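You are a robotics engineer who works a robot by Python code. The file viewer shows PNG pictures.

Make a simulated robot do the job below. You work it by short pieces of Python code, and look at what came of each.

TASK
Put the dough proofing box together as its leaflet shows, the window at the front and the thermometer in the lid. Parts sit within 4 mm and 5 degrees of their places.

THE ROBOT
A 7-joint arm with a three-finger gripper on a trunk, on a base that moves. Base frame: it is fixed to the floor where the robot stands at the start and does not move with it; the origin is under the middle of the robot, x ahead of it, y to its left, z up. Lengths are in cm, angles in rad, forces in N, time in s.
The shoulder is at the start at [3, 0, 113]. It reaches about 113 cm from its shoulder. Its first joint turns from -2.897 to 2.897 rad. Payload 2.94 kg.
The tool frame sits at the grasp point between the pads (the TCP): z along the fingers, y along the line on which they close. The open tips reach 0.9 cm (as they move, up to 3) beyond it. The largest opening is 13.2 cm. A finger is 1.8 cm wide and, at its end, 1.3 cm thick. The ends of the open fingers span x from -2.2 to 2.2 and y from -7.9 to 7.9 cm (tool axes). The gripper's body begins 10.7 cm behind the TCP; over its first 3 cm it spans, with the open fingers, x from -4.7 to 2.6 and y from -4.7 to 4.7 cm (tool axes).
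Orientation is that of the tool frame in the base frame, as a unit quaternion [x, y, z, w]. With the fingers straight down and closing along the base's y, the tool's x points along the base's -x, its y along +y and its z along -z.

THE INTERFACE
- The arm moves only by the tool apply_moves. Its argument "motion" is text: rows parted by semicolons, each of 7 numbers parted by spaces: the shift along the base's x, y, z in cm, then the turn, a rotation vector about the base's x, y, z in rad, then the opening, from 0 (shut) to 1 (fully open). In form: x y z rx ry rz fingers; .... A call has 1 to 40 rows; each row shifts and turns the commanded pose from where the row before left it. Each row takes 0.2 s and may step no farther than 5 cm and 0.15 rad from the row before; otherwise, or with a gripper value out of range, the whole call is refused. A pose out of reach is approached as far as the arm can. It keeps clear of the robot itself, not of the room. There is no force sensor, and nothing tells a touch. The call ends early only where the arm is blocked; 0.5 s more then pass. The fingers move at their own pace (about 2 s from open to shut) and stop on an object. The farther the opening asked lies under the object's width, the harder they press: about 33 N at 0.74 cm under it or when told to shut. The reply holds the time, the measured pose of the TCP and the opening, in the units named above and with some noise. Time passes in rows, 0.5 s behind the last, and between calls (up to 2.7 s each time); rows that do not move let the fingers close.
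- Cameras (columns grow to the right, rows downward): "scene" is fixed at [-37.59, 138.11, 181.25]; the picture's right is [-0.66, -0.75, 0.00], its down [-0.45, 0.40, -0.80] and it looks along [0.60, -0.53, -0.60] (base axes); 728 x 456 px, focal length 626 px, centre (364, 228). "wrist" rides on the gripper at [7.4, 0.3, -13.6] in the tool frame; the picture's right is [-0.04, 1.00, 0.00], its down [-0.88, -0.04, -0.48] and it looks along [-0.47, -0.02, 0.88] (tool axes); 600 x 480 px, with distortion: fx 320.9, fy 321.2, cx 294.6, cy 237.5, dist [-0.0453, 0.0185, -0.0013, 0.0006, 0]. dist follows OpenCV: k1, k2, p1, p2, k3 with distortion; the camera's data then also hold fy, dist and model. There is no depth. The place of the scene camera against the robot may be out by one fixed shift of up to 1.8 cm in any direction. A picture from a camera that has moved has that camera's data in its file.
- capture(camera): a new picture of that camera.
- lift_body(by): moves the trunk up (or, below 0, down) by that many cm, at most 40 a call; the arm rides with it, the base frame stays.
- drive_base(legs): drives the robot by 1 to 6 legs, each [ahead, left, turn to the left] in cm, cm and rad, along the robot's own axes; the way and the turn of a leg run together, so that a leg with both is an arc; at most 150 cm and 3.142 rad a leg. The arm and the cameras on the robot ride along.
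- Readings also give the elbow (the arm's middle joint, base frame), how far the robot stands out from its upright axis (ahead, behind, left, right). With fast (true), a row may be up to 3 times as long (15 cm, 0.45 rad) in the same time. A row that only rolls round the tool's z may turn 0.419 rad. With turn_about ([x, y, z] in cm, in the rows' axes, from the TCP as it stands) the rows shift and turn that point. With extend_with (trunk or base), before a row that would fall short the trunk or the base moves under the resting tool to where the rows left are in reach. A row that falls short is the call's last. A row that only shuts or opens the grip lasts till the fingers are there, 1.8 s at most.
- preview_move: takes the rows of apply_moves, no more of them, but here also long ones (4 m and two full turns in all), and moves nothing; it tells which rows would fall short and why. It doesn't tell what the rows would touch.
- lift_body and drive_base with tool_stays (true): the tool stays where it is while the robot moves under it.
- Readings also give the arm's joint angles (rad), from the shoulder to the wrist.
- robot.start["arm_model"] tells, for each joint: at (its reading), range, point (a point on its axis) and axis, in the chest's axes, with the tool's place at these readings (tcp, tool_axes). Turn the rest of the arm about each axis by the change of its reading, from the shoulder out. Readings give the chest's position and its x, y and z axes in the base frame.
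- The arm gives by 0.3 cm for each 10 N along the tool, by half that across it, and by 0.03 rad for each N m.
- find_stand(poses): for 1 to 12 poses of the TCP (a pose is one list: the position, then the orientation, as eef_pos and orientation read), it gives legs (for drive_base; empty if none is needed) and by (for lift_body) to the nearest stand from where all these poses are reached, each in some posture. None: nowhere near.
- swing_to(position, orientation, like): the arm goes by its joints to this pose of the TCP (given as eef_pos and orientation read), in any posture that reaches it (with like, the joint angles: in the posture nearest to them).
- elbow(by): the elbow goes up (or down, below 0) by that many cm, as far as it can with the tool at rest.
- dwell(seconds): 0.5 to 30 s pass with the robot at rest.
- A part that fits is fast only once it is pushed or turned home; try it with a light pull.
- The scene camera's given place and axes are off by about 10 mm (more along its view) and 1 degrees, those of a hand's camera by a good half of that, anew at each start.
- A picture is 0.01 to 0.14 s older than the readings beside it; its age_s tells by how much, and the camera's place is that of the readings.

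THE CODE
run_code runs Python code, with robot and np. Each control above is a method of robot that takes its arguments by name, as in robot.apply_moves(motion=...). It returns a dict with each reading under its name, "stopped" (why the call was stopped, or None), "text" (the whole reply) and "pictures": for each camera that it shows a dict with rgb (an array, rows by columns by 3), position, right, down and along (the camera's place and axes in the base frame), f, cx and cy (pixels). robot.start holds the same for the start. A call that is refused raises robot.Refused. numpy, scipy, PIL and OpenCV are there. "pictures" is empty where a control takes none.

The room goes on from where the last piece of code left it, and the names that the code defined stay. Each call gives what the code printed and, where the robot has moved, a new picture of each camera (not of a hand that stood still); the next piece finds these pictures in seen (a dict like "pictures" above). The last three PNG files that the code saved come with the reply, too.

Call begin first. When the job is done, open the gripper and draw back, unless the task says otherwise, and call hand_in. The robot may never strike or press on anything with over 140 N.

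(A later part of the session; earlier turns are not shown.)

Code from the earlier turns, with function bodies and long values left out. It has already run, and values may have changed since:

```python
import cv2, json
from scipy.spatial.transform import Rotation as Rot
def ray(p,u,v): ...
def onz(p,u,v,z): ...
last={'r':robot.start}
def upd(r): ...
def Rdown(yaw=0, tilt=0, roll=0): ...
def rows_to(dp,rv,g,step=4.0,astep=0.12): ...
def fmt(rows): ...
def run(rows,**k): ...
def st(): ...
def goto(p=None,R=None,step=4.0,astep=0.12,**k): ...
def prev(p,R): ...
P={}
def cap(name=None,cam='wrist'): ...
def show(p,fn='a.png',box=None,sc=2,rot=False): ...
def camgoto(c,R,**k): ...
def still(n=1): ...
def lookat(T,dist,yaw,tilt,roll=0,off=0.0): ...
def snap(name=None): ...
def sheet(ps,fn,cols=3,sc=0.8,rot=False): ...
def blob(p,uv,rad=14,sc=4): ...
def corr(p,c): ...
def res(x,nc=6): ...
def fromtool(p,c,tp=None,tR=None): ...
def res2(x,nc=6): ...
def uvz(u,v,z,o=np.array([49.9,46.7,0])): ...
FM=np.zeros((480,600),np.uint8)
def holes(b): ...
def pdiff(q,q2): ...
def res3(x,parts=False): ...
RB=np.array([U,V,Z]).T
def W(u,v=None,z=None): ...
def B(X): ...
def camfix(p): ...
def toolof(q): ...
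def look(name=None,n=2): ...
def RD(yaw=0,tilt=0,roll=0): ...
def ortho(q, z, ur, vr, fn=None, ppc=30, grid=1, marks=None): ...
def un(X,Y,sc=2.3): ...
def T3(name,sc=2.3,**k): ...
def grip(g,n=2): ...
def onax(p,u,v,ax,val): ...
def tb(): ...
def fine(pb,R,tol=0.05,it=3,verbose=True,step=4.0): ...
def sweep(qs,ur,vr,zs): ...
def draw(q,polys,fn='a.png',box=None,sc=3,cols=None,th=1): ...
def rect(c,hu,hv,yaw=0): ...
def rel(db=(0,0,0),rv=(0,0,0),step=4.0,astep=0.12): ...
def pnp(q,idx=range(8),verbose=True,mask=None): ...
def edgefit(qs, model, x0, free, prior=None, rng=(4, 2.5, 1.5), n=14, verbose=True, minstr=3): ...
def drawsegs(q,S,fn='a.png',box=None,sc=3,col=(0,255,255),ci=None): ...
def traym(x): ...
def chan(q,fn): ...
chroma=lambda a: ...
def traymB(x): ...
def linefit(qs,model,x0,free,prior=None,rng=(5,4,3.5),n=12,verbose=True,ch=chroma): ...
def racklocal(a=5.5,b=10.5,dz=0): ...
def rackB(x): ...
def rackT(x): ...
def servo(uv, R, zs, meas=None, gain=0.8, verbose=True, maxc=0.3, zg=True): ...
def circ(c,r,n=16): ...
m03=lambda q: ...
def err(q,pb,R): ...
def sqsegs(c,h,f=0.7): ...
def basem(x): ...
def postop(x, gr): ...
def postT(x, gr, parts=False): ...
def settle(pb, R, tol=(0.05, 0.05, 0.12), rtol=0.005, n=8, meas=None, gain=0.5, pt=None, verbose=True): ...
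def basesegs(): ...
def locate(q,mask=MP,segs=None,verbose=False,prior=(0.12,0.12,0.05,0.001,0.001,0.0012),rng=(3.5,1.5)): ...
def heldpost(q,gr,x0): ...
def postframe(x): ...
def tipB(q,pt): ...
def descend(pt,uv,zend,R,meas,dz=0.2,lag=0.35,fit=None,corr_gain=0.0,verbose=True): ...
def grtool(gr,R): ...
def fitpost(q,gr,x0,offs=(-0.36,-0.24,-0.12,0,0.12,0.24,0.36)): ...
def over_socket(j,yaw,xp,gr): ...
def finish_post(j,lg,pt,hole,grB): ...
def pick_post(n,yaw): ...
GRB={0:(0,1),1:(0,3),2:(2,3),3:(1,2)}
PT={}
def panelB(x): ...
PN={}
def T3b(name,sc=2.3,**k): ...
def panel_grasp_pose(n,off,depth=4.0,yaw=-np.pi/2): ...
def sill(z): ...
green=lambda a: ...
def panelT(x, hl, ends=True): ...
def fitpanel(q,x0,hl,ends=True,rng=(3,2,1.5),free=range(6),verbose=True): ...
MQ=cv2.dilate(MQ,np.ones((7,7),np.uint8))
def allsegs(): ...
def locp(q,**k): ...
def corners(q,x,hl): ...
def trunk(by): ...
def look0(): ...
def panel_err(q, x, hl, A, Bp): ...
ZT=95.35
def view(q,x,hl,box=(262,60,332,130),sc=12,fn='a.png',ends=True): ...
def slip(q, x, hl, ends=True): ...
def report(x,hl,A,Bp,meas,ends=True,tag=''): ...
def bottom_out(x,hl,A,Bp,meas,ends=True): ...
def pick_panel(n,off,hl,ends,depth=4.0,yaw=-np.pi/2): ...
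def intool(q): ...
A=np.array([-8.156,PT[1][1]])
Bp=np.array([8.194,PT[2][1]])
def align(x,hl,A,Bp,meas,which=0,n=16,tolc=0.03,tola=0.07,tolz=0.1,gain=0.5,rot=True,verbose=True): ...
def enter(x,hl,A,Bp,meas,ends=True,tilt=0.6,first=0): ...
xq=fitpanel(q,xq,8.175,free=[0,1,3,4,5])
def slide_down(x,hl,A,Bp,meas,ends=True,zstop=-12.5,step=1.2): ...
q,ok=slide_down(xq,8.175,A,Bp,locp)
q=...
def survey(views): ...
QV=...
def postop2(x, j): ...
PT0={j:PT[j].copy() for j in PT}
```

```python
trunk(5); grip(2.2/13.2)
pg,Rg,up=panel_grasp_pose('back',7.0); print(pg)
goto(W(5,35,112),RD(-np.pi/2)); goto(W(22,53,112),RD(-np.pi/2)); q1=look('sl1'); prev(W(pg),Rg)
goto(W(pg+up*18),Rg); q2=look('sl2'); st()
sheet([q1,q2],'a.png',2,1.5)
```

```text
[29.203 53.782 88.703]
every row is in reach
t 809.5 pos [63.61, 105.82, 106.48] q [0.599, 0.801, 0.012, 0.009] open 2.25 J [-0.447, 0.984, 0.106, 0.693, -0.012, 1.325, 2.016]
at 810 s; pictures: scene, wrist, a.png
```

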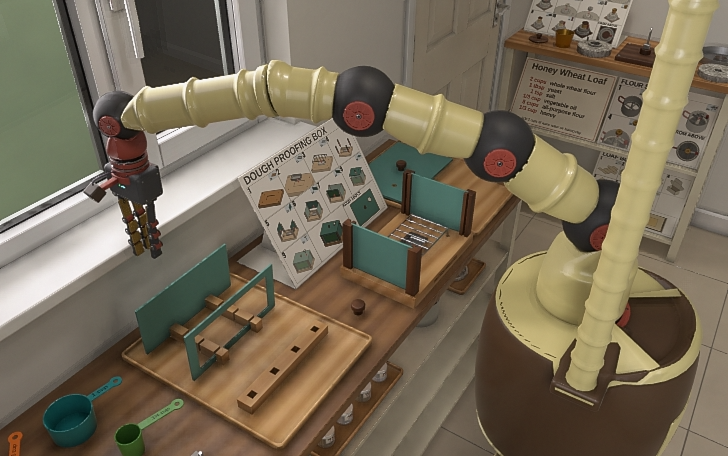

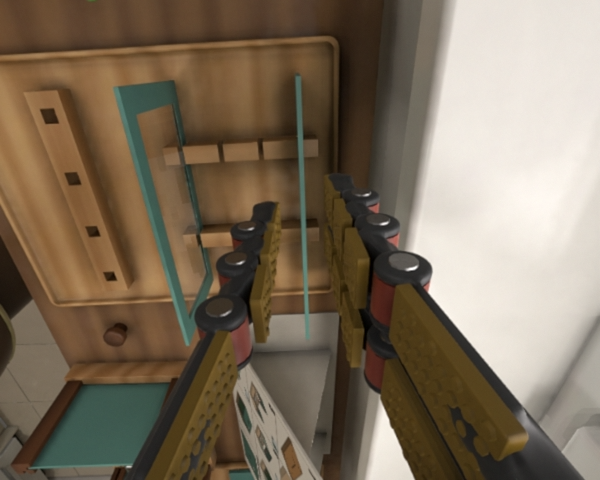

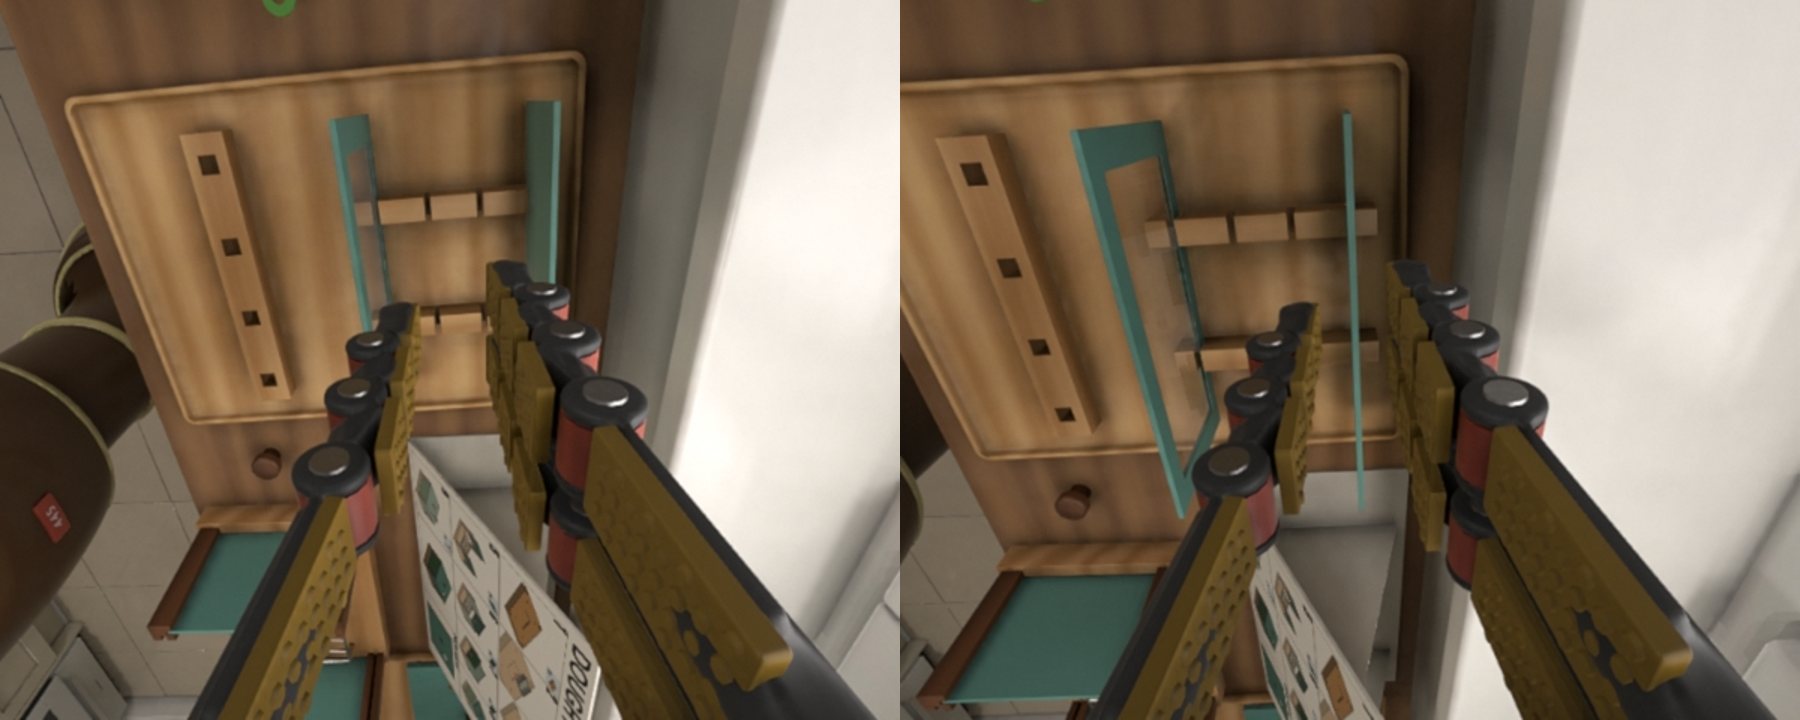

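```python
for z in(98,99,100,101,102,103,104):
    print(z,'lower',[B(onz(q1,x/1.5,y/1.5,z))[:2].round(2) for x,y in((738,5),(700,200))],[B(onz(q2,x/1.5,y/1.5,z))[:2].round(2) for x,y in((635,5),(610,200))],' upper',[B(onz(q1,x/1.5,y/1.5,z))[:2].round(2) for x,y in((778,5),(738,200))],[B(onz(q2,x/1.5,y/1.5,z))[:2].round(2) for x,y in((672,5),(642,200))])
print([B(W(pg)+Rg.apply([x,4.7,z])) for x in(-4.7,2.6) for z in(-10.7,-13.7)])
```

```text
98 lower [array([35.89, 63.58]), array([35.88, 54.85])] [array([35.53, 63.48]), array([35.59, 56.62])]  upper [array([37.75, 63.5 ]), array([37.99, 54.78])] [array([36.9 , 63.48]), array([36.98, 56.6 ])]
99 lower [array([35.37, 63.45]), array([35.35, 55.05])] [array([35.16, 63.34]), array([35.21, 56.8 ])]  upper [array([37.15, 63.38]), array([37.38, 54.98])] [array([36.46, 63.33]), array([36.54, 56.78])]
100 lower [array([34.84, 63.32]), array([34.83, 55.25])] [array([34.78, 63.19]), array([34.83, 56.99])]  upper [array([36.56, 63.25]), array([36.78, 55.18])] [array([36.02, 63.19]), array([36.09, 56.97])]
101 lower [array([34.31, 63.19]), array([34.3 , 55.45])] [array([34.41, 63.05]), array([34.46, 57.18])]  upper [array([35.96, 63.13]), array([36.17, 55.39])] [array([35.58, 63.05]), array([35.65, 57.16])]
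102 lower [array([33.79, 63.06]), array([33.78, 55.65])] [array([34.03, 62.9 ]), array([34.08, 57.36])]  upper [array([35.37, 63.  ]), array([35.57, 55.59])] [array([35.14, 62.9 ]), array([35.21, 57.34])]
103 lower [array([33.26, 62.94]), array([33.25, 55.85])] [array([33.66, 62.76]), array([33.7 , 57.55])]  upper [array([34.77, 62.88]), array([34.96, 55.79])] [array([34.7 , 62.76]), array([34.76, 57.53])]
104 lower [array([32.74, 62.81]), array([32.73, 56.05])] [array([33.29, 62.61]), array([33.33, 57.73])]  upper [array([34.17, 62.75]), array([34.36, 56.  ])] [array([34.26, 62.61]), array([34.32, 57.72])]
[array([33.706, 49.213, 99.543]), array([ 33.613,  49.21 , 102.541]), array([33.491, 56.51 , 99.543]), array([ 33.398,  56.507, 102.541])]
at 810 s; pictures: none, as the robot has not moved
```

```python
HL=13.15
goto(W(pg+up*8.5),Rg,step=2); q=settle(pg+up*8.5,Rg,tol=(0.15,0.2,0.3),rtol=0.008,n=3)
x=edgefit([q],lambda x:[s_[:3] for s_ in panelB(x)][:4]+[s_[:3] for s_ in panelB(x)][5:9],PN['back'],[0,3],rng=(4,2),n=6)
grip(1.8/13.2)
for k in range(4):
    rel(-up*8.5/4,step=0.8); q=look(); print(B(toolof(q)[0])-(pg+up*8.5*(3-k)/4))
q=settle(pg,Rg,tol=(0.08,0.15,0.15),rtol=0.006)
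tp,tR=toolof(q); c0=tR.inv().apply(W(PN['back'][:3])-tp); print(c0, (tR.inv()*Rg).as_rotvec())
xq=fitpanel(q,[*c0,*(tR.inv()*Rg).as_rotvec(),0.203,12.9],HL,rng=(5,3,1.5),free=[0,1,3,4,5])
drawsegs(intool(q),panelT(xq,HL),box=(200,0,420,480),sc=3);
```

```text
settle it 1 err [-0.001  0.002  0.004] rot [ 0.001 -0.001 -0.003]
fit [29.286 46.782 92.701  0.029 -0.031 13.15   0.206 13.   ] n 48 med res 0.2
[ 0.057 -0.011  0.119]
[0.081 0.073 0.125]
[0.059 0.013 0.115]
[ 0.104 -0.017  0.143]
settle it 1 err [0.066 0.084 0.033] rot [-0.002 -0.001 -0.003]
[-7.092 -0.045 -3.952] [ 0.001  0.002 -0.003]
fit [-7.056 -0.004 -3.952 -0.002  0.001 -0.002  0.203 12.9  ] n 96 med res 0.11
at 822 s; pictures: scene, wrist, a.png
```

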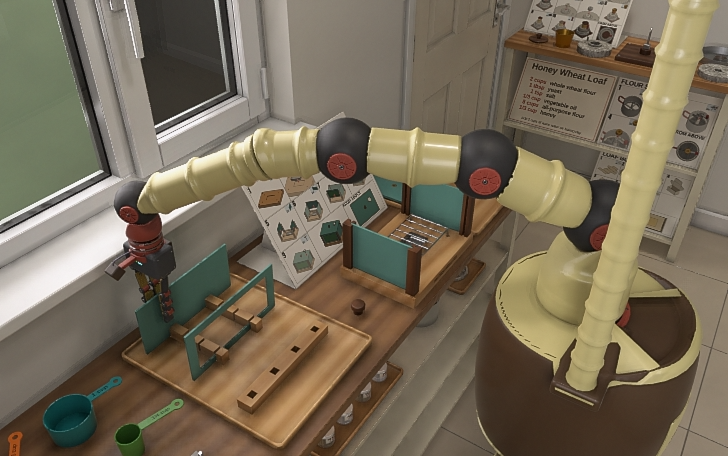

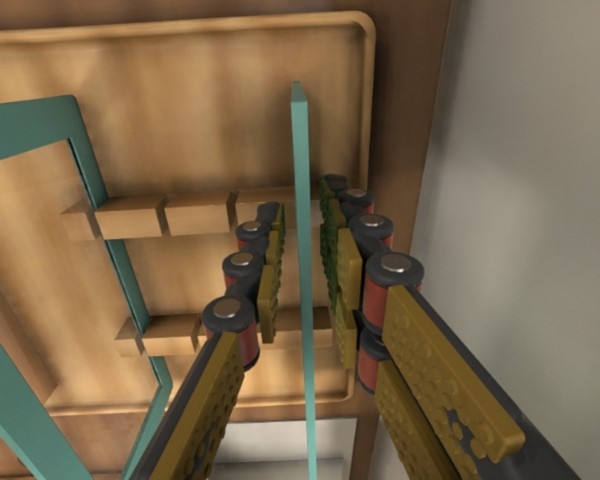

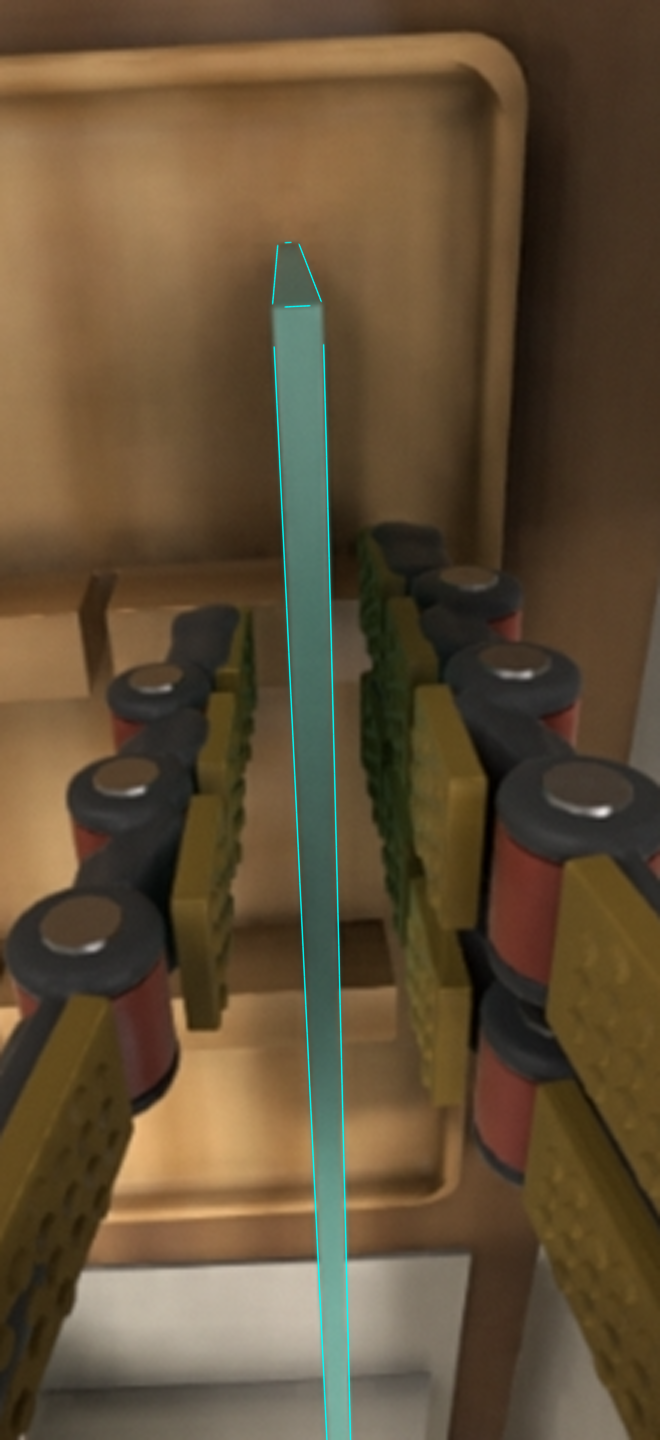

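```python
def fitlong(q,x,z0,verbose=True,rng=(3,1.5)):
    x=np.array(x,float)
    for k in range(2):
        x=fitpanel(q,x,HL,rng=rng,free=[0,1,3,4,5],verbose=False); x[2]=z0-x[0]*x[4]
    if verbose: print('t',last['r']['t'],'panel in hand',x[:6],'y at pads %.3f'%(x[1]-x[0]*x[5]-x[3]*(2.3-x[2])))
    return x
z0=-3.96
print(grip(0.8/13.2,2),grip(0,3)); q=look(); xq=fitlong(q,xq,z0,rng=(5,3,1.5))
rel(up*1,step=0.3); q=look(); xq=fitlong(q,xq,z0,rng=(5,3,1.5))
for i in range(2):
    upd(robot.dwell(seconds=4)); q=look(); xq=fitlong(q,xq,z0)
drawsegs(intool(q),panelT(xq,HL),box=(200,0,420,480),sc=3);
```

```text
0.79 0.4
t 824.4 panel in hand [-7.052 -0.049 -3.96  -0.007  0.     0.   ] y at pads -0.003
t 826.0 panel in hand [-7.054 -0.037 -3.96  -0.006  0.     0.   ] y at pads -0.001
t 830.5 panel in hand [-7.055 -0.032 -3.96  -0.004 -0.     0.   ] y at pads -0.001
t 835.0 panel in hand [-7.055 -0.029 -3.959 -0.004  0.     0.   ] y at pads -0.001
at 835 s; pictures: scene, wrist, a.png
```

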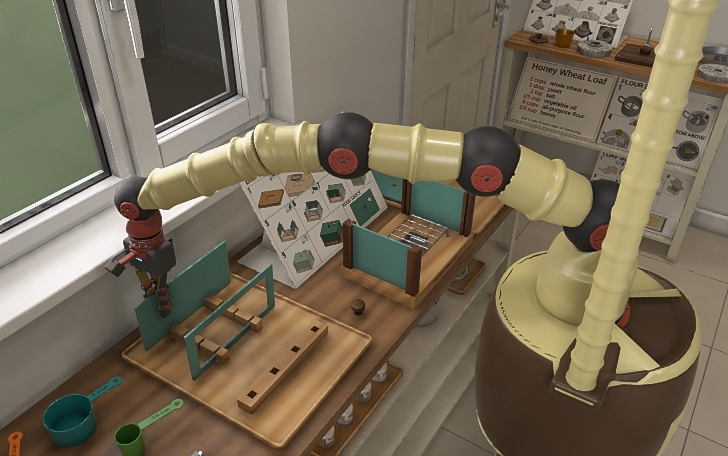

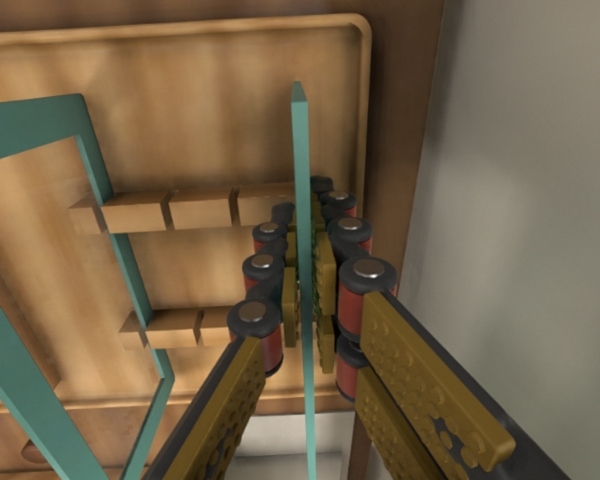

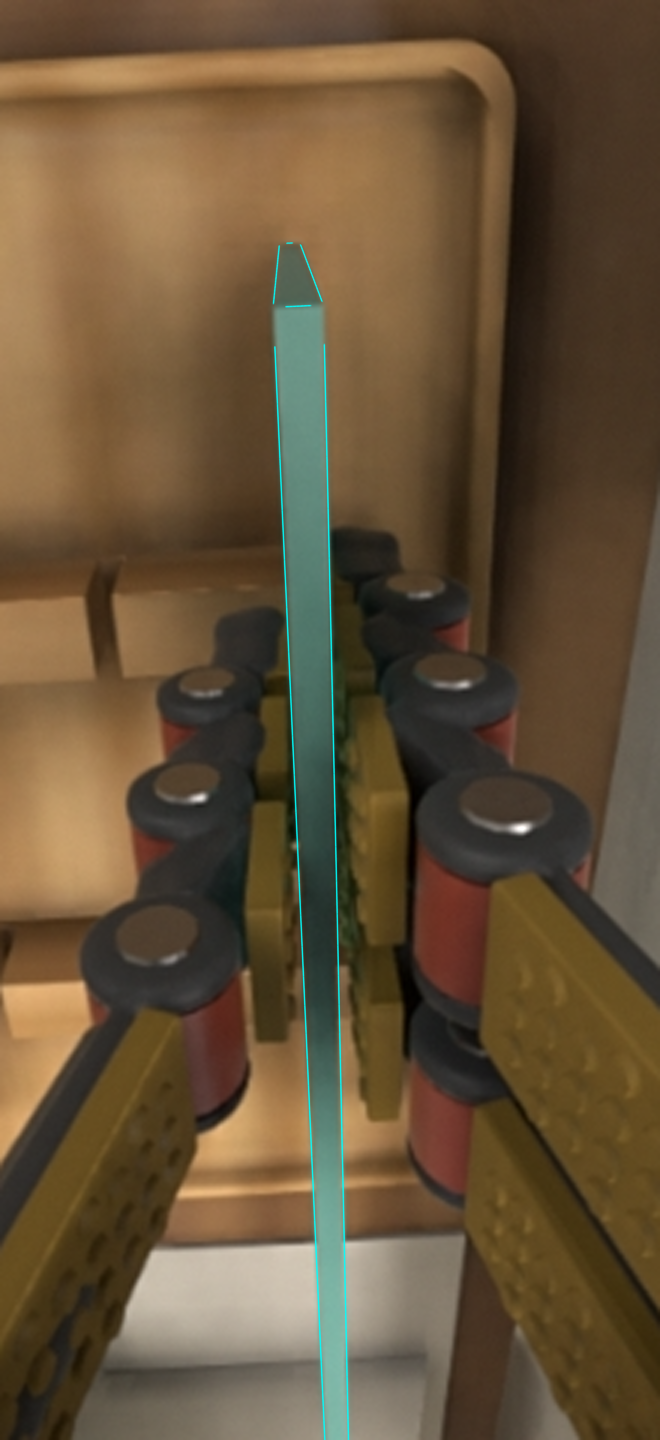

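```python
rel(up*4,step=0.8); rel((-3,0,5),step=1.5); goto(W(24,53.5,108),RD(-np.pi/2),step=2); goto(W(8.8,50,109),RD(-np.pi/2),step=3); goto(W(8.8,7.1,109),RD(-np.pi/2),step=3)
goto(W(8.8,7.1,107),RD(-np.pi/2))
cv2.fillPoly(MQ,[np.array([(288,78),(304,78),(312,102),(314,180),(290,180)])],1)
def locp(q,**k): return locate(q,mask=MQ,segs=allsegs(),**k)
q=locp(look(),verbose=True); xq=fitlong(q,xq,z0)
view(q,xq,HL,box=(0,0,600,480),sc=2.4); view(q,xq,HL,box=(270,335,350,410),fn='b.png');
```

```text
fit [ 0.032 -0.084 -0.005  0.002 -0.001 -0.002] n 248 med res 0.18
t 846.3 panel in hand [-7.042 -0.025 -3.973 -0.005 -0.002  0.002] y at pads 0.019
at 846 s; pictures: scene, wrist, a.png, b.png
```

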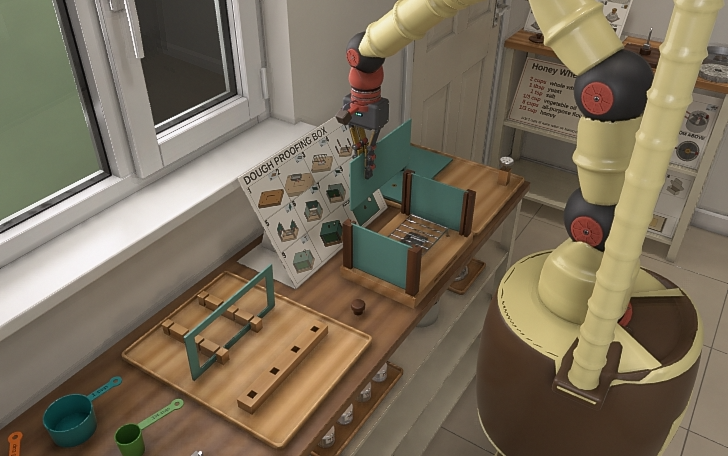

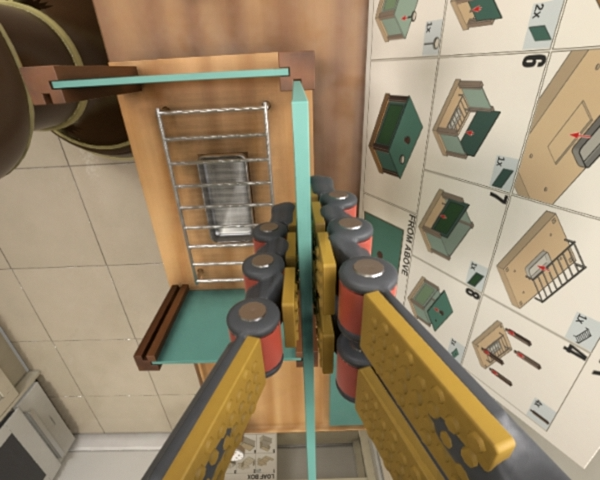

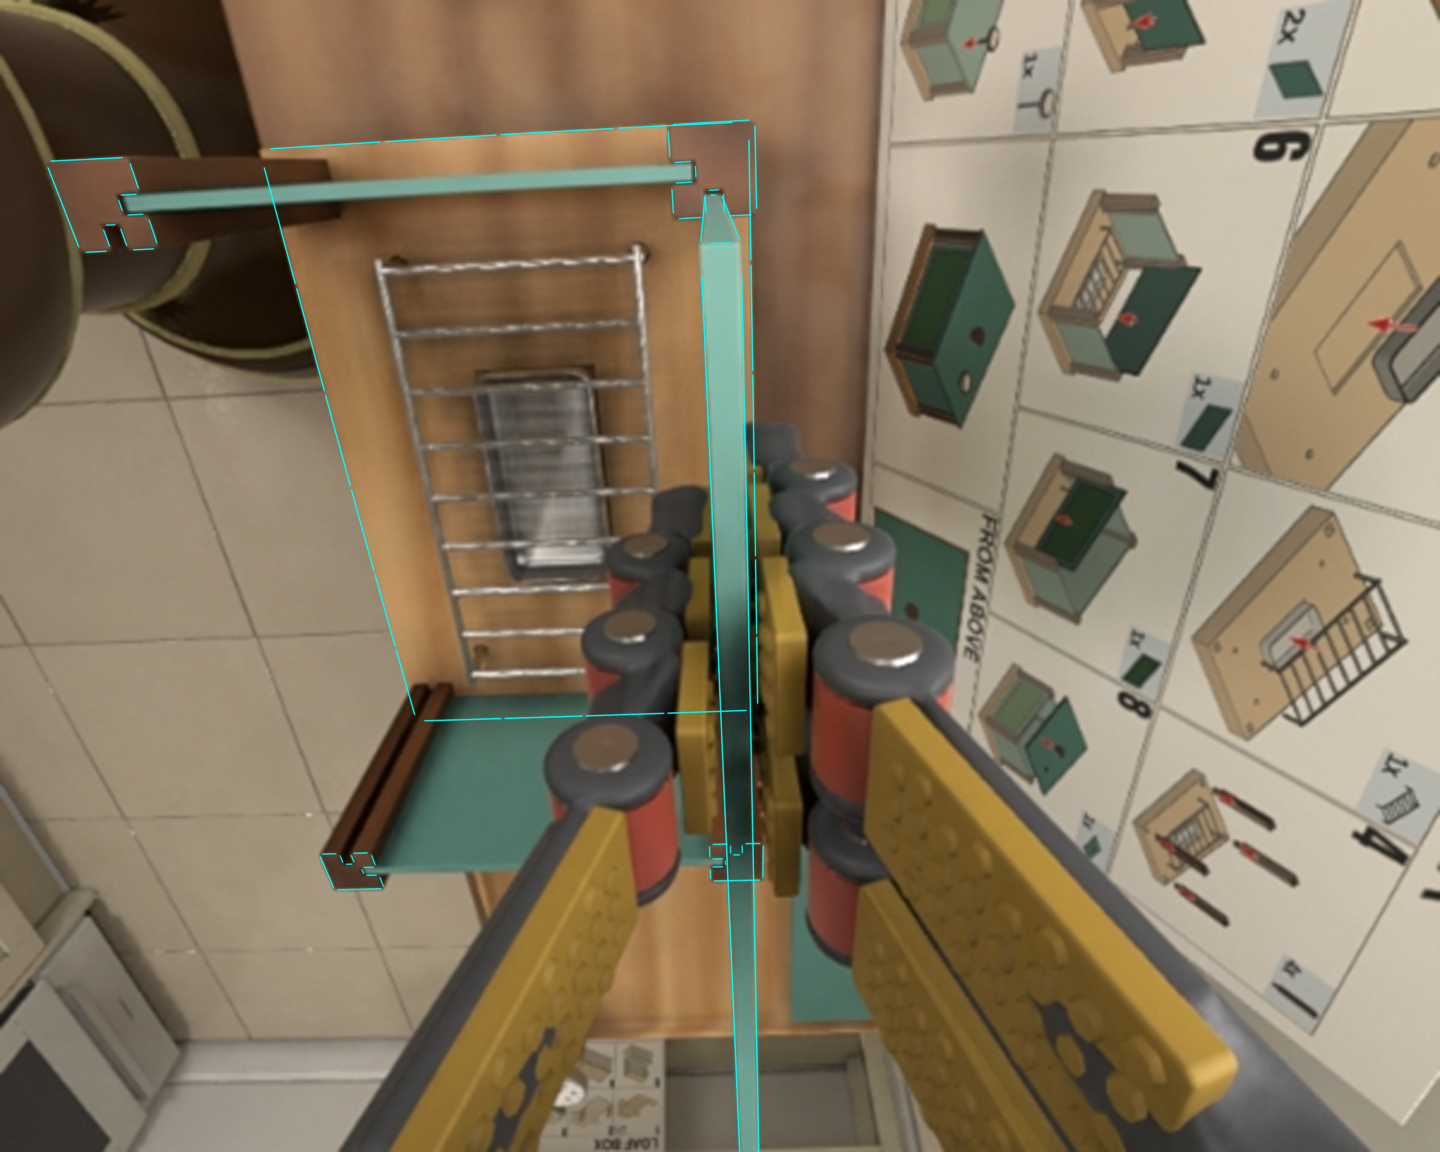

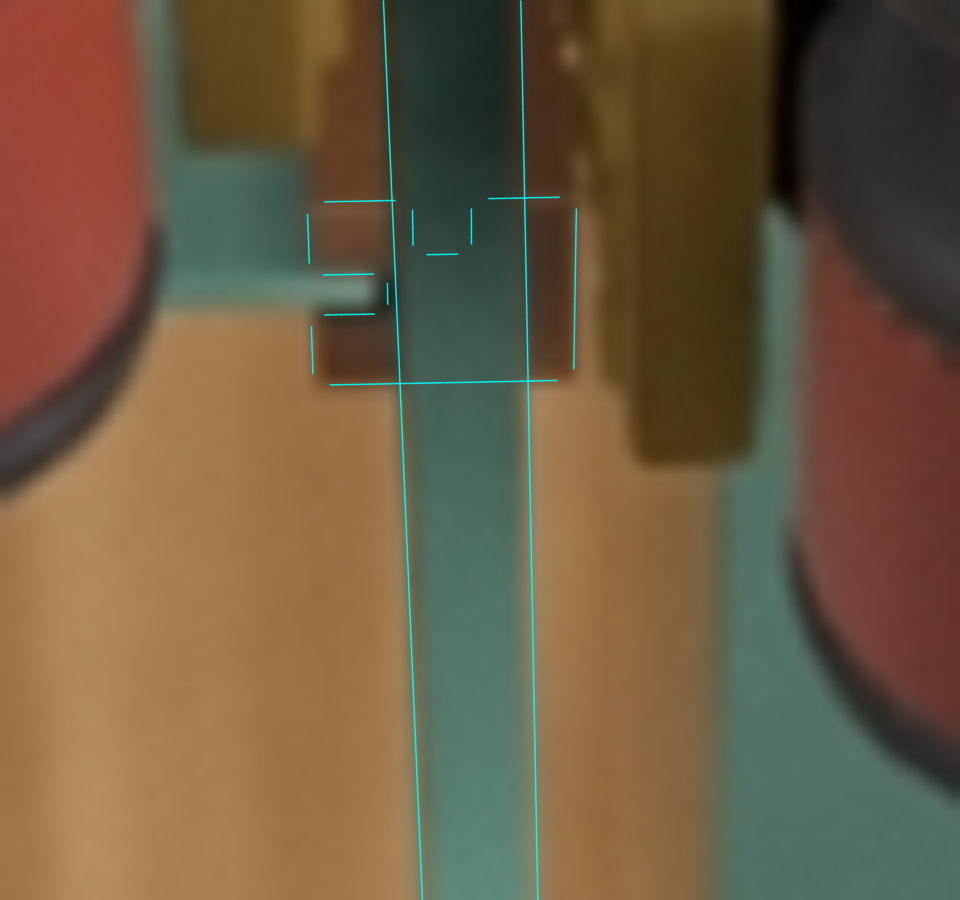

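```python
rel((0,5,1),step=2); q=look(); xq=fitlong(q,xq,z0); drawsegs(intool(q),panelT(xq,HL),'b.png',box=(270,65,330,125),sc=12)
rel((-4,-3,0),step=2); q=look(); xq2=fitlong(q,xq,z0)
xq=(xq+xq2)/2
goto(W(8.8,7.1,106),RD(-np.pi/2),step=2)
def slip(q,x,hl,ends=True):
    if hl<10:
        m=lambda y:panelT(y,hl,ends)[:18]
        y=edgefit([intool(q)],m,x,[0,1,4,5],prior=[0.3,0.3,0.02,0.02],rng=(3,1.5),n=5,verbose=False,minstr=4)
        return (y-x)[[0,1,4,5]]
    m=lambda y:panelT(y,hl,ends)[:18]
    y=edgefit([intool(q)],m,x,[0,1,5],prior=[0.3,0.3,0.02],rng=(4,1.5),n=5,verbose=False,minstr=4); d=y-x
    return np.array([d[0],d[1],-d[0]/5.5,d[5]])   # a turn about the pads shifts the top corner
def farpost(q,j):
    # sideways offset of the far post's two outer faces from the model
    def m(y):
        u,v,z=PT[j][:3]; u=u+y[0]
        return [(W(u+s_*1.19,v+0.55,z),W(u+s_*1.19,v+1.0,z),0) for s_ in(-1,1)]+[(W(u+s_*1.19,v-1.0,z),W(u+s_*1.19,v-0.55,z),0) for s_ in(-1,1)]
    return edgefit([dict(q,mask=None)],m,[0.0],[0],rng=(1.5,1.2),n=4,verbose=False)[0]
q=locp(look(),verbose=True); print(farpost(q,3),corners(q,xq,HL),slip(q,xq,HL))
view(q,xq,HL,box=(270,335,350,410),fn='a.png');
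```

```text
t 847.9 panel in hand [-7.042 -0.02  -3.968 -0.006 -0.001  0.001] y at pads 0.023
t 849.5 panel in hand [-7.042 -0.025 -3.972 -0.006 -0.002  0.002] y at pads 0.027
fit [-0.006 -0.13   0.009  0.001 -0.    -0.001] n 258 med res 0.19
0.006989913755401125 [[  8.858  13.218  96.968]
 [  8.831 -13.082  96.969]
 [  8.788   0.069 109.869]] [ 0.001  0.003 -0.     0.   ]
at 852 s; pictures: scene, wrist, b.png, a.png
```

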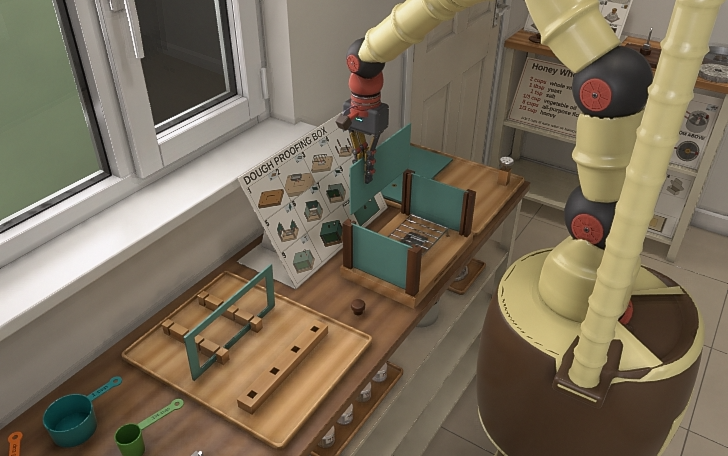

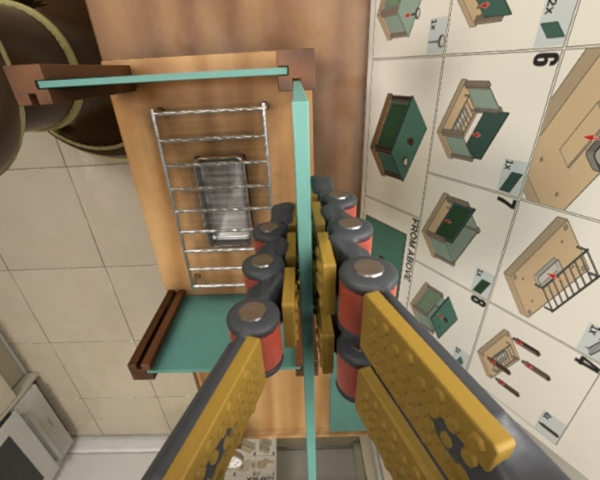

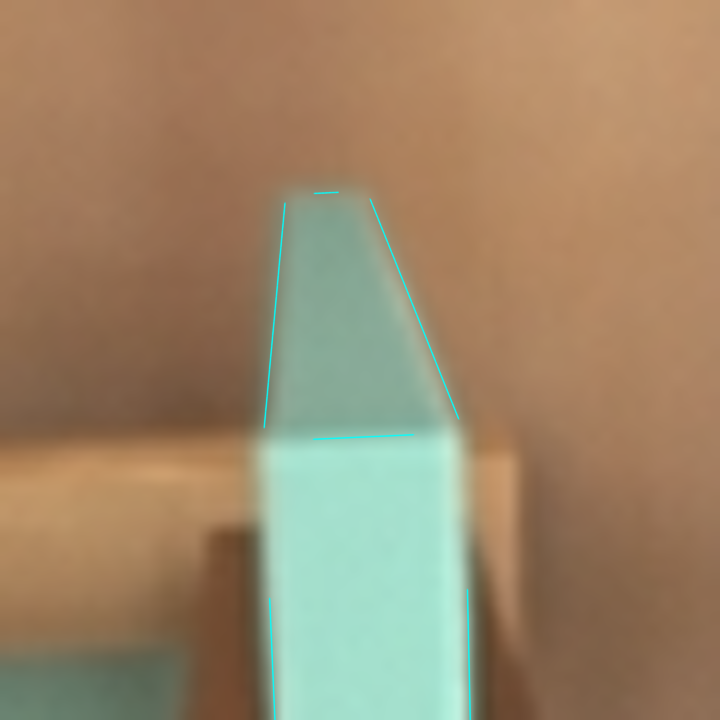

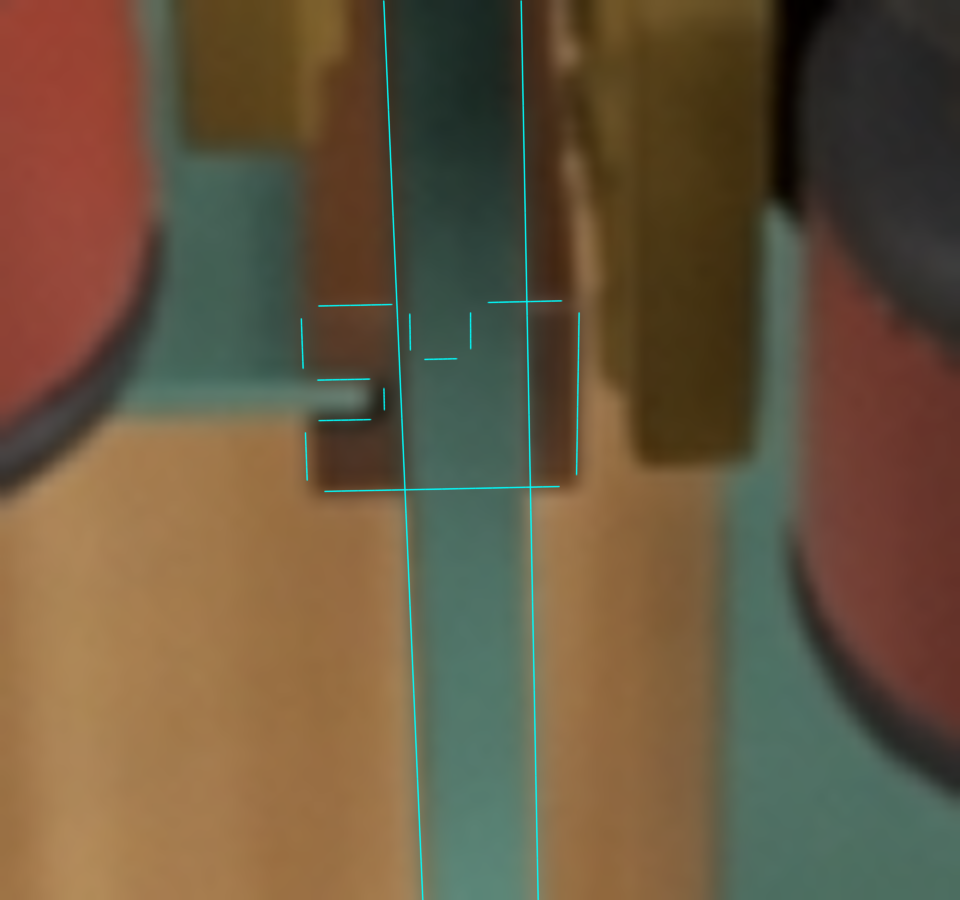

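```python
rel((0,5,2),step=2); qq=look(); goto(W(8.8,7.1,106),RD(-np.pi/2),step=2)
for nm,fn in dict(green=green,gr=lambda a:2*(a[...,1]-a[...,0]),G=lambda a:a[...,1],Bl=lambda a:a[...,2]).items():
    x=fitlong(chan(qq,fn),xq,z0,verbose=False); R_=Rot.from_rotvec(x[3:6])
    print(nm,x[:6],'y pads %.3f'%(x[1]-x[0]*x[5]-x[3]*(2.3-x[2])),'corners y',(x[:3]+R_.apply([[HL,0,12.9],[-HL,0,12.9]]))[:,1])
R_=Rot.from_rotvec(xq[3:6]); print('used',(xq[:3]+R_.apply([[HL,0,12.9],[-HL,0,12.9]]))[:,1])
```

```text
green [-7.012 -0.019 -3.98  -0.003 -0.003  0.001] y pads 0.006 corners y [0.031 0.006]
gr [-7.037 -0.022 -3.971 -0.003 -0.002  0.002] y pads 0.006 corners y [ 0.034 -0.006]
G [-7.046 -0.009 -3.966 -0.005 -0.001  0.001] y pads 0.028 corners y [0.068 0.05 ]
Bl [-7.044 -0.009 -3.965 -0.005 -0.001  0.001] y pads 0.026 corners y [0.063 0.044]
used [0.073 0.036]
at 855 s; pictures: scene, wrist
```

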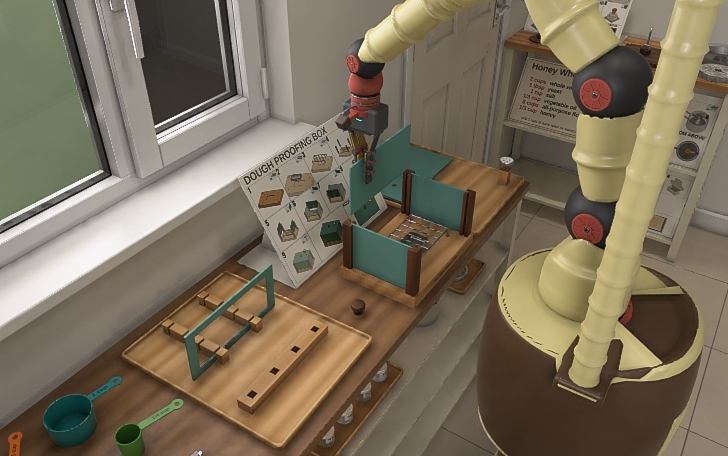

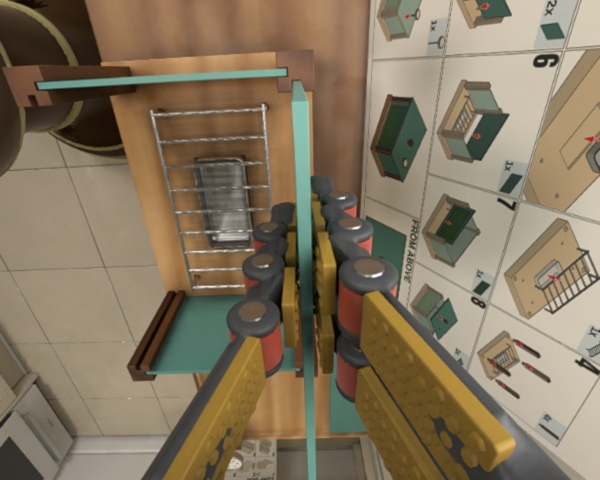

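```python
xq=np.array([-7.04,-0.02,-3.97,-0.004,-0.0015,0.0012,0.203,12.9])
A=np.array([8.832,13.196]); Bp=np.array([8.80,-13.104])
q,ok=enter(xq,HL,A,Bp,locp,tilt=0.65); print(ok,farpost(q,3)); view(q,xq,HL,box=(262,40,332,110));
```

```text
align 3 near [0.049 0.043 0.05 ] far [ 0.042  0.031 -0.004] lean -0.0059
slip [-0.005  0.001  0.001  0.   ]
align 1 near [-0.034  0.025  0.079] far [-0.042  0.049  0.058] lean -0.0060
1st near [-0.081  0.044 -0.28 ] far [-0.089  0.075  0.352] lean -0.0057 slip x,y,pitch,yaw [-0.005  0.002  0.001  0.   ]
align 7 near [-0.    -0.045 -0.012] far [-0.008 -0.013 -0.029] lean -0.0057
2nd near [ 0.068 -0.043 -0.812] far [ 0.061 -0.051 -0.234] lean -0.0048 slip x,y,pitch,yaw [-0.009  0.001  0.002  0.   ]
3rd near [ 0.004 -0.053 -1.317] far [-0.003 -0.058 -0.727] lean -0.0042 slip x,y,pitch,yaw [-0.009  0.001  0.002  0.   ]
True -0.02741333396614745
at 870 s; pictures: scene, wrist, a.png
```

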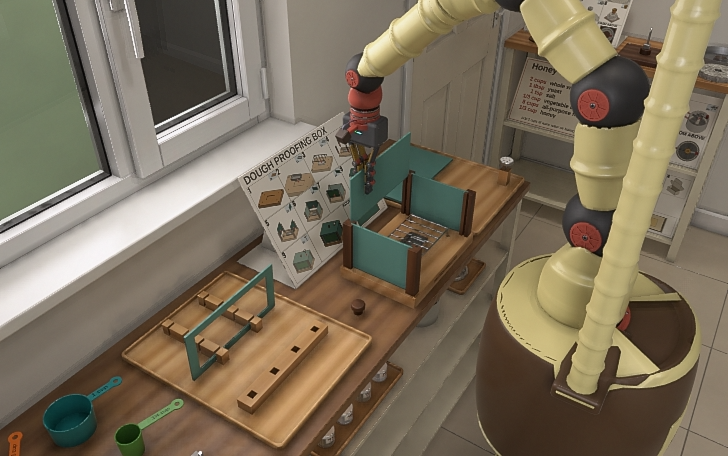

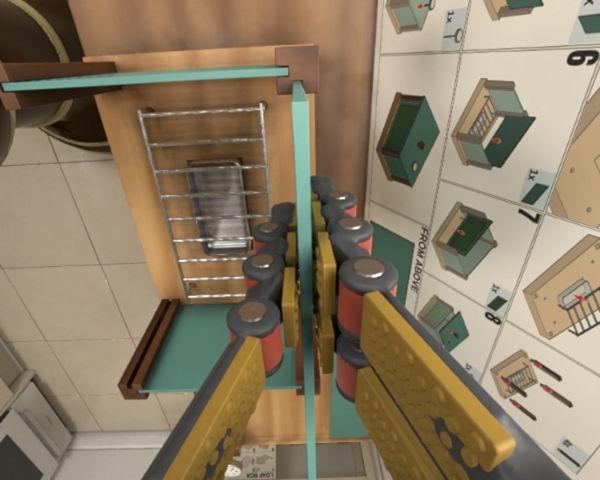

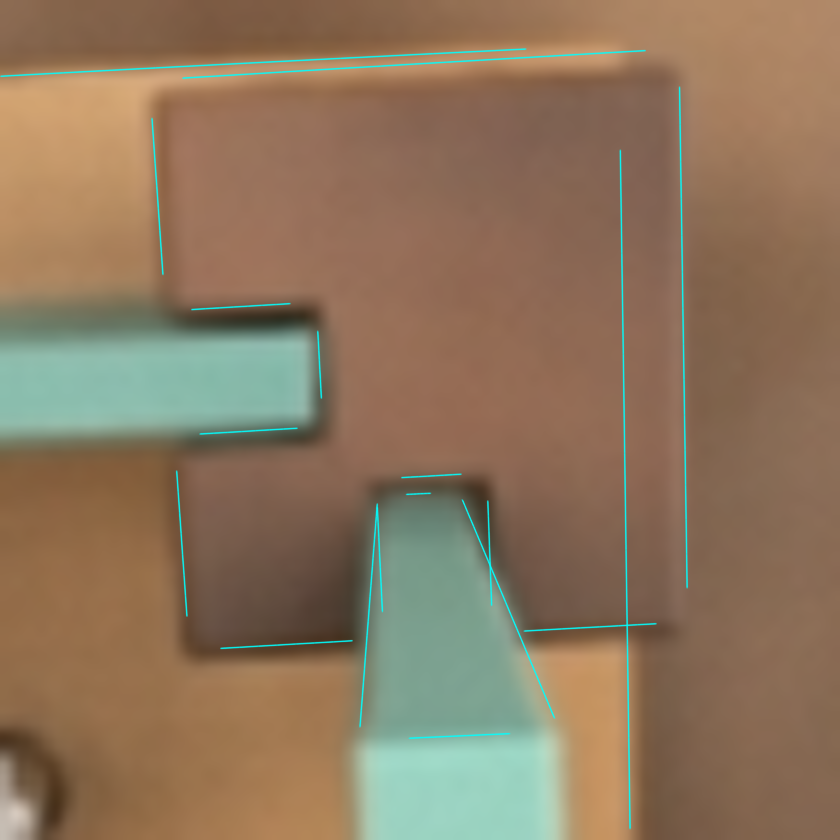

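```python
q,ok=slide_down(xq,HL,A,Bp,locp)
if ok:
    q=bottom_out(xq,HL,A,Bp,locp)
    grip(2.2/13.2,3); q=look('bk'); show(q,'a.png',box=(200,0,420,480),sc=3); rel((0,0,10),step=1.5)
```

```text
cmd -1.55 near [ 0.001  0.03  -1.645] far [ 0.     0.042 -1.493] lean -0.0053 slip [-0.008  0.002  0.001  0.   ]
cmd -2.05 near [ 0.107 -0.053 -2.126] far [ 0.107 -0.048 -2.197] lean 0.0013 slip [-0.009  0.002  0.002  0.   ]
cmd -3.25 near [ 0.067 -0.081 -3.168] far [ 0.066 -0.1   -3.269] lean 0.0038 slip [-0.009  0.     0.002  0.   ]
cmd -4.45 near [ 0.002 -0.035 -4.377] far [ 0.002 -0.045 -4.492] lean 0.0024 slip [-0.01  -0.     0.002  0.   ]
cmd -5.65 near [-0.099  0.009 -5.737] far [-0.099  0.034 -5.787] lean 0.0029 slip [-0.011  0.     0.002  0.   ]
cmd -6.85 near [ 0.017 -0.097 -6.829] far [ 0.016 -0.083 -6.947] lean 0.0018 slip [-0.011 -0.001  0.002 -0.   ]
cmd -8.05 near [-0.033 -0.043 -8.059] far [-0.034 -0.01  -8.138] lean 0.0033 slip [-0.01  -0.002  0.002  0.   ]
cmd -9.25 near [ 0.027 -0.054 -9.259] far [ 0.027 -0.053 -9.34 ] lean 0.0011 slip [-0.012 -0.003  0.002  0.   ]
cmd -10.45 near [ -0.009  -0.061 -10.511] far [ -0.009  -0.019 -10.599] lean 0.0016 slip [-0.011 -0.003  0.002  0.   ]
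cmd -11.65 near [  0.007  -0.067 -11.617] far [  0.007  -0.034 -11.692] lean 0.0015 slip [-0.009 -0.01   0.002  0.   ]
cmd -12.50 near [  0.073  -0.002 -12.498] far [  0.073   0.02  -12.564] lean 0.0021 slip [-0.009 -0.005  0.002  0.   ]
start near [  0.072  -0.002 -12.492] far [  0.072   0.023 -12.561] lean 0.0020 slip x,y,pitch,yaw [-0.009 -0.005  0.002  0.   ]
cmd -12.73 near [  0.104   0.058 -12.64 ] far [  0.104   0.12  -12.677] lean -0.0010 slip x,y,pitch,yaw [-0.008 -0.006  0.001  0.   ]
cmd -12.93 near [  0.03    0.035 -12.886] far [  0.03    0.111 -12.86 ] lean -0.0079 slip x,y,pitch,yaw [ 0.003  0.002 -0.     0.001]
cmd -13.13 near [  0.107   0.095 -12.969] far [  0.107   0.105 -12.979] lean -0.0067 slip x,y,pitch,yaw [ 0.006  0.029 -0.001  0.001]
cmd -13.33 near [  0.104   0.094 -13.008] far [  0.104   0.101 -13.026] lean -0.0067 slip x,y,pitch,yaw [ 0.007  0.043 -0.001  0.001]
at 893 s; pictures: scene, wrist, a.png
```

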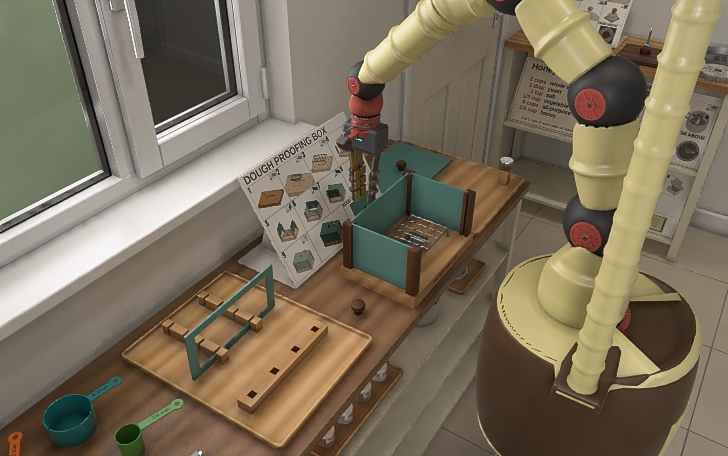

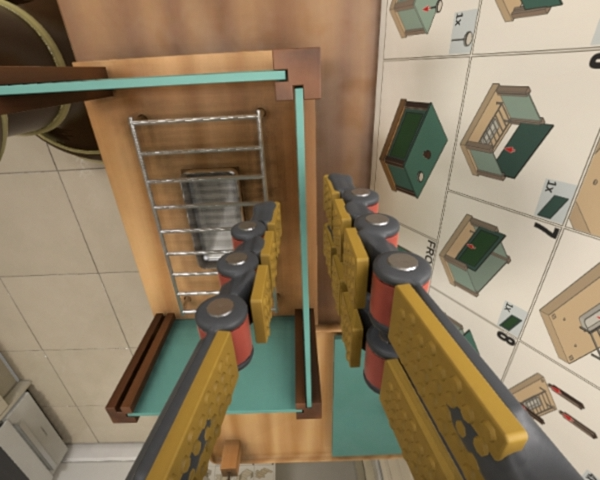

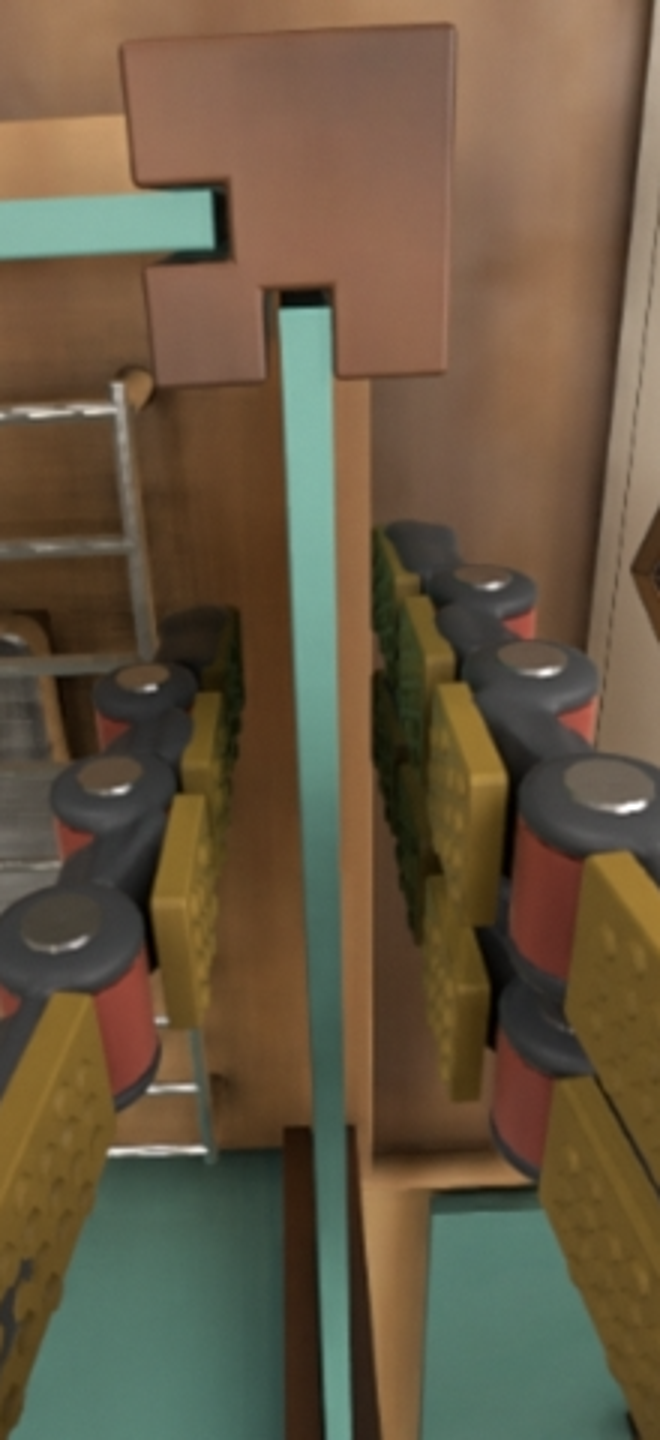

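```python
x=PN['win']; Rl=Rot.from_euler('z',x[3])*Rot.from_euler('y',x[4]); nrm=RB@Rl.apply([1,0,0]); c_=W(x[:3])-nrm*0.2
def onwin(q,X,Y):
    o,d=ray(q,*un(X,Y)); t=(c_-o)@nrm/(d@nrm); return Rl.inv().apply(B(o+d*t)-x[:3]).round(2)
for xy in((432,282),(940,253),(485,306),(891,284),(519,424),(864,403),(493,445),(893,420)): print(onwin(P['p2'],*xy))
rel((0,0,6)); goto(W(12,50,108),RD(-np.pi/2))
PN['win'][1]=46.37; PN['win'][2]=92.69
pg,Rg,up=panel_grasp_pose('win',7.0,depth=-0.3); print(pg)
goto(W(pg+up*8),Rg); q=settle(pg+up*4.5,Rg,tol=(0.15,0.2,0.3),rtol=0.008,n=3)
xw=edgefit([q],lambda x:[s_[:3] for s_ in panelB(x)][:4]+[s_[:3] for s_ in panelB(x)][5:9],[*PN['win'][:5],13.15,0.205,13],[0,1,3],rng=(4,2),n=6)
drawsegs(q,panelB(xw),box=(200,0,420,480),sc=3);
```

```text
[-0.2  13.16 -0.  ]
[ -0.2  -13.07  -0.01]
[-0.2  10.89 -1.7 ]
[ -0.2  -10.84  -1.81]
[ -0.2   11.09 -10.84]
[ -0.2  -10.92 -10.92]
[ -0.2   13.18 -12.64]
[ -0.2  -13.17 -12.7 ]
[15.604 53.367 92.99 ]
settle it 3 err [0.009 0.012 0.385] rot [ 0.005 -0.001 -0.001]
fit [15.791 46.427 92.69   0.028 -0.032 13.15   0.205 13.   ] n 46 med res 0.1
at 903 s; pictures: scene, wrist, a.png
```

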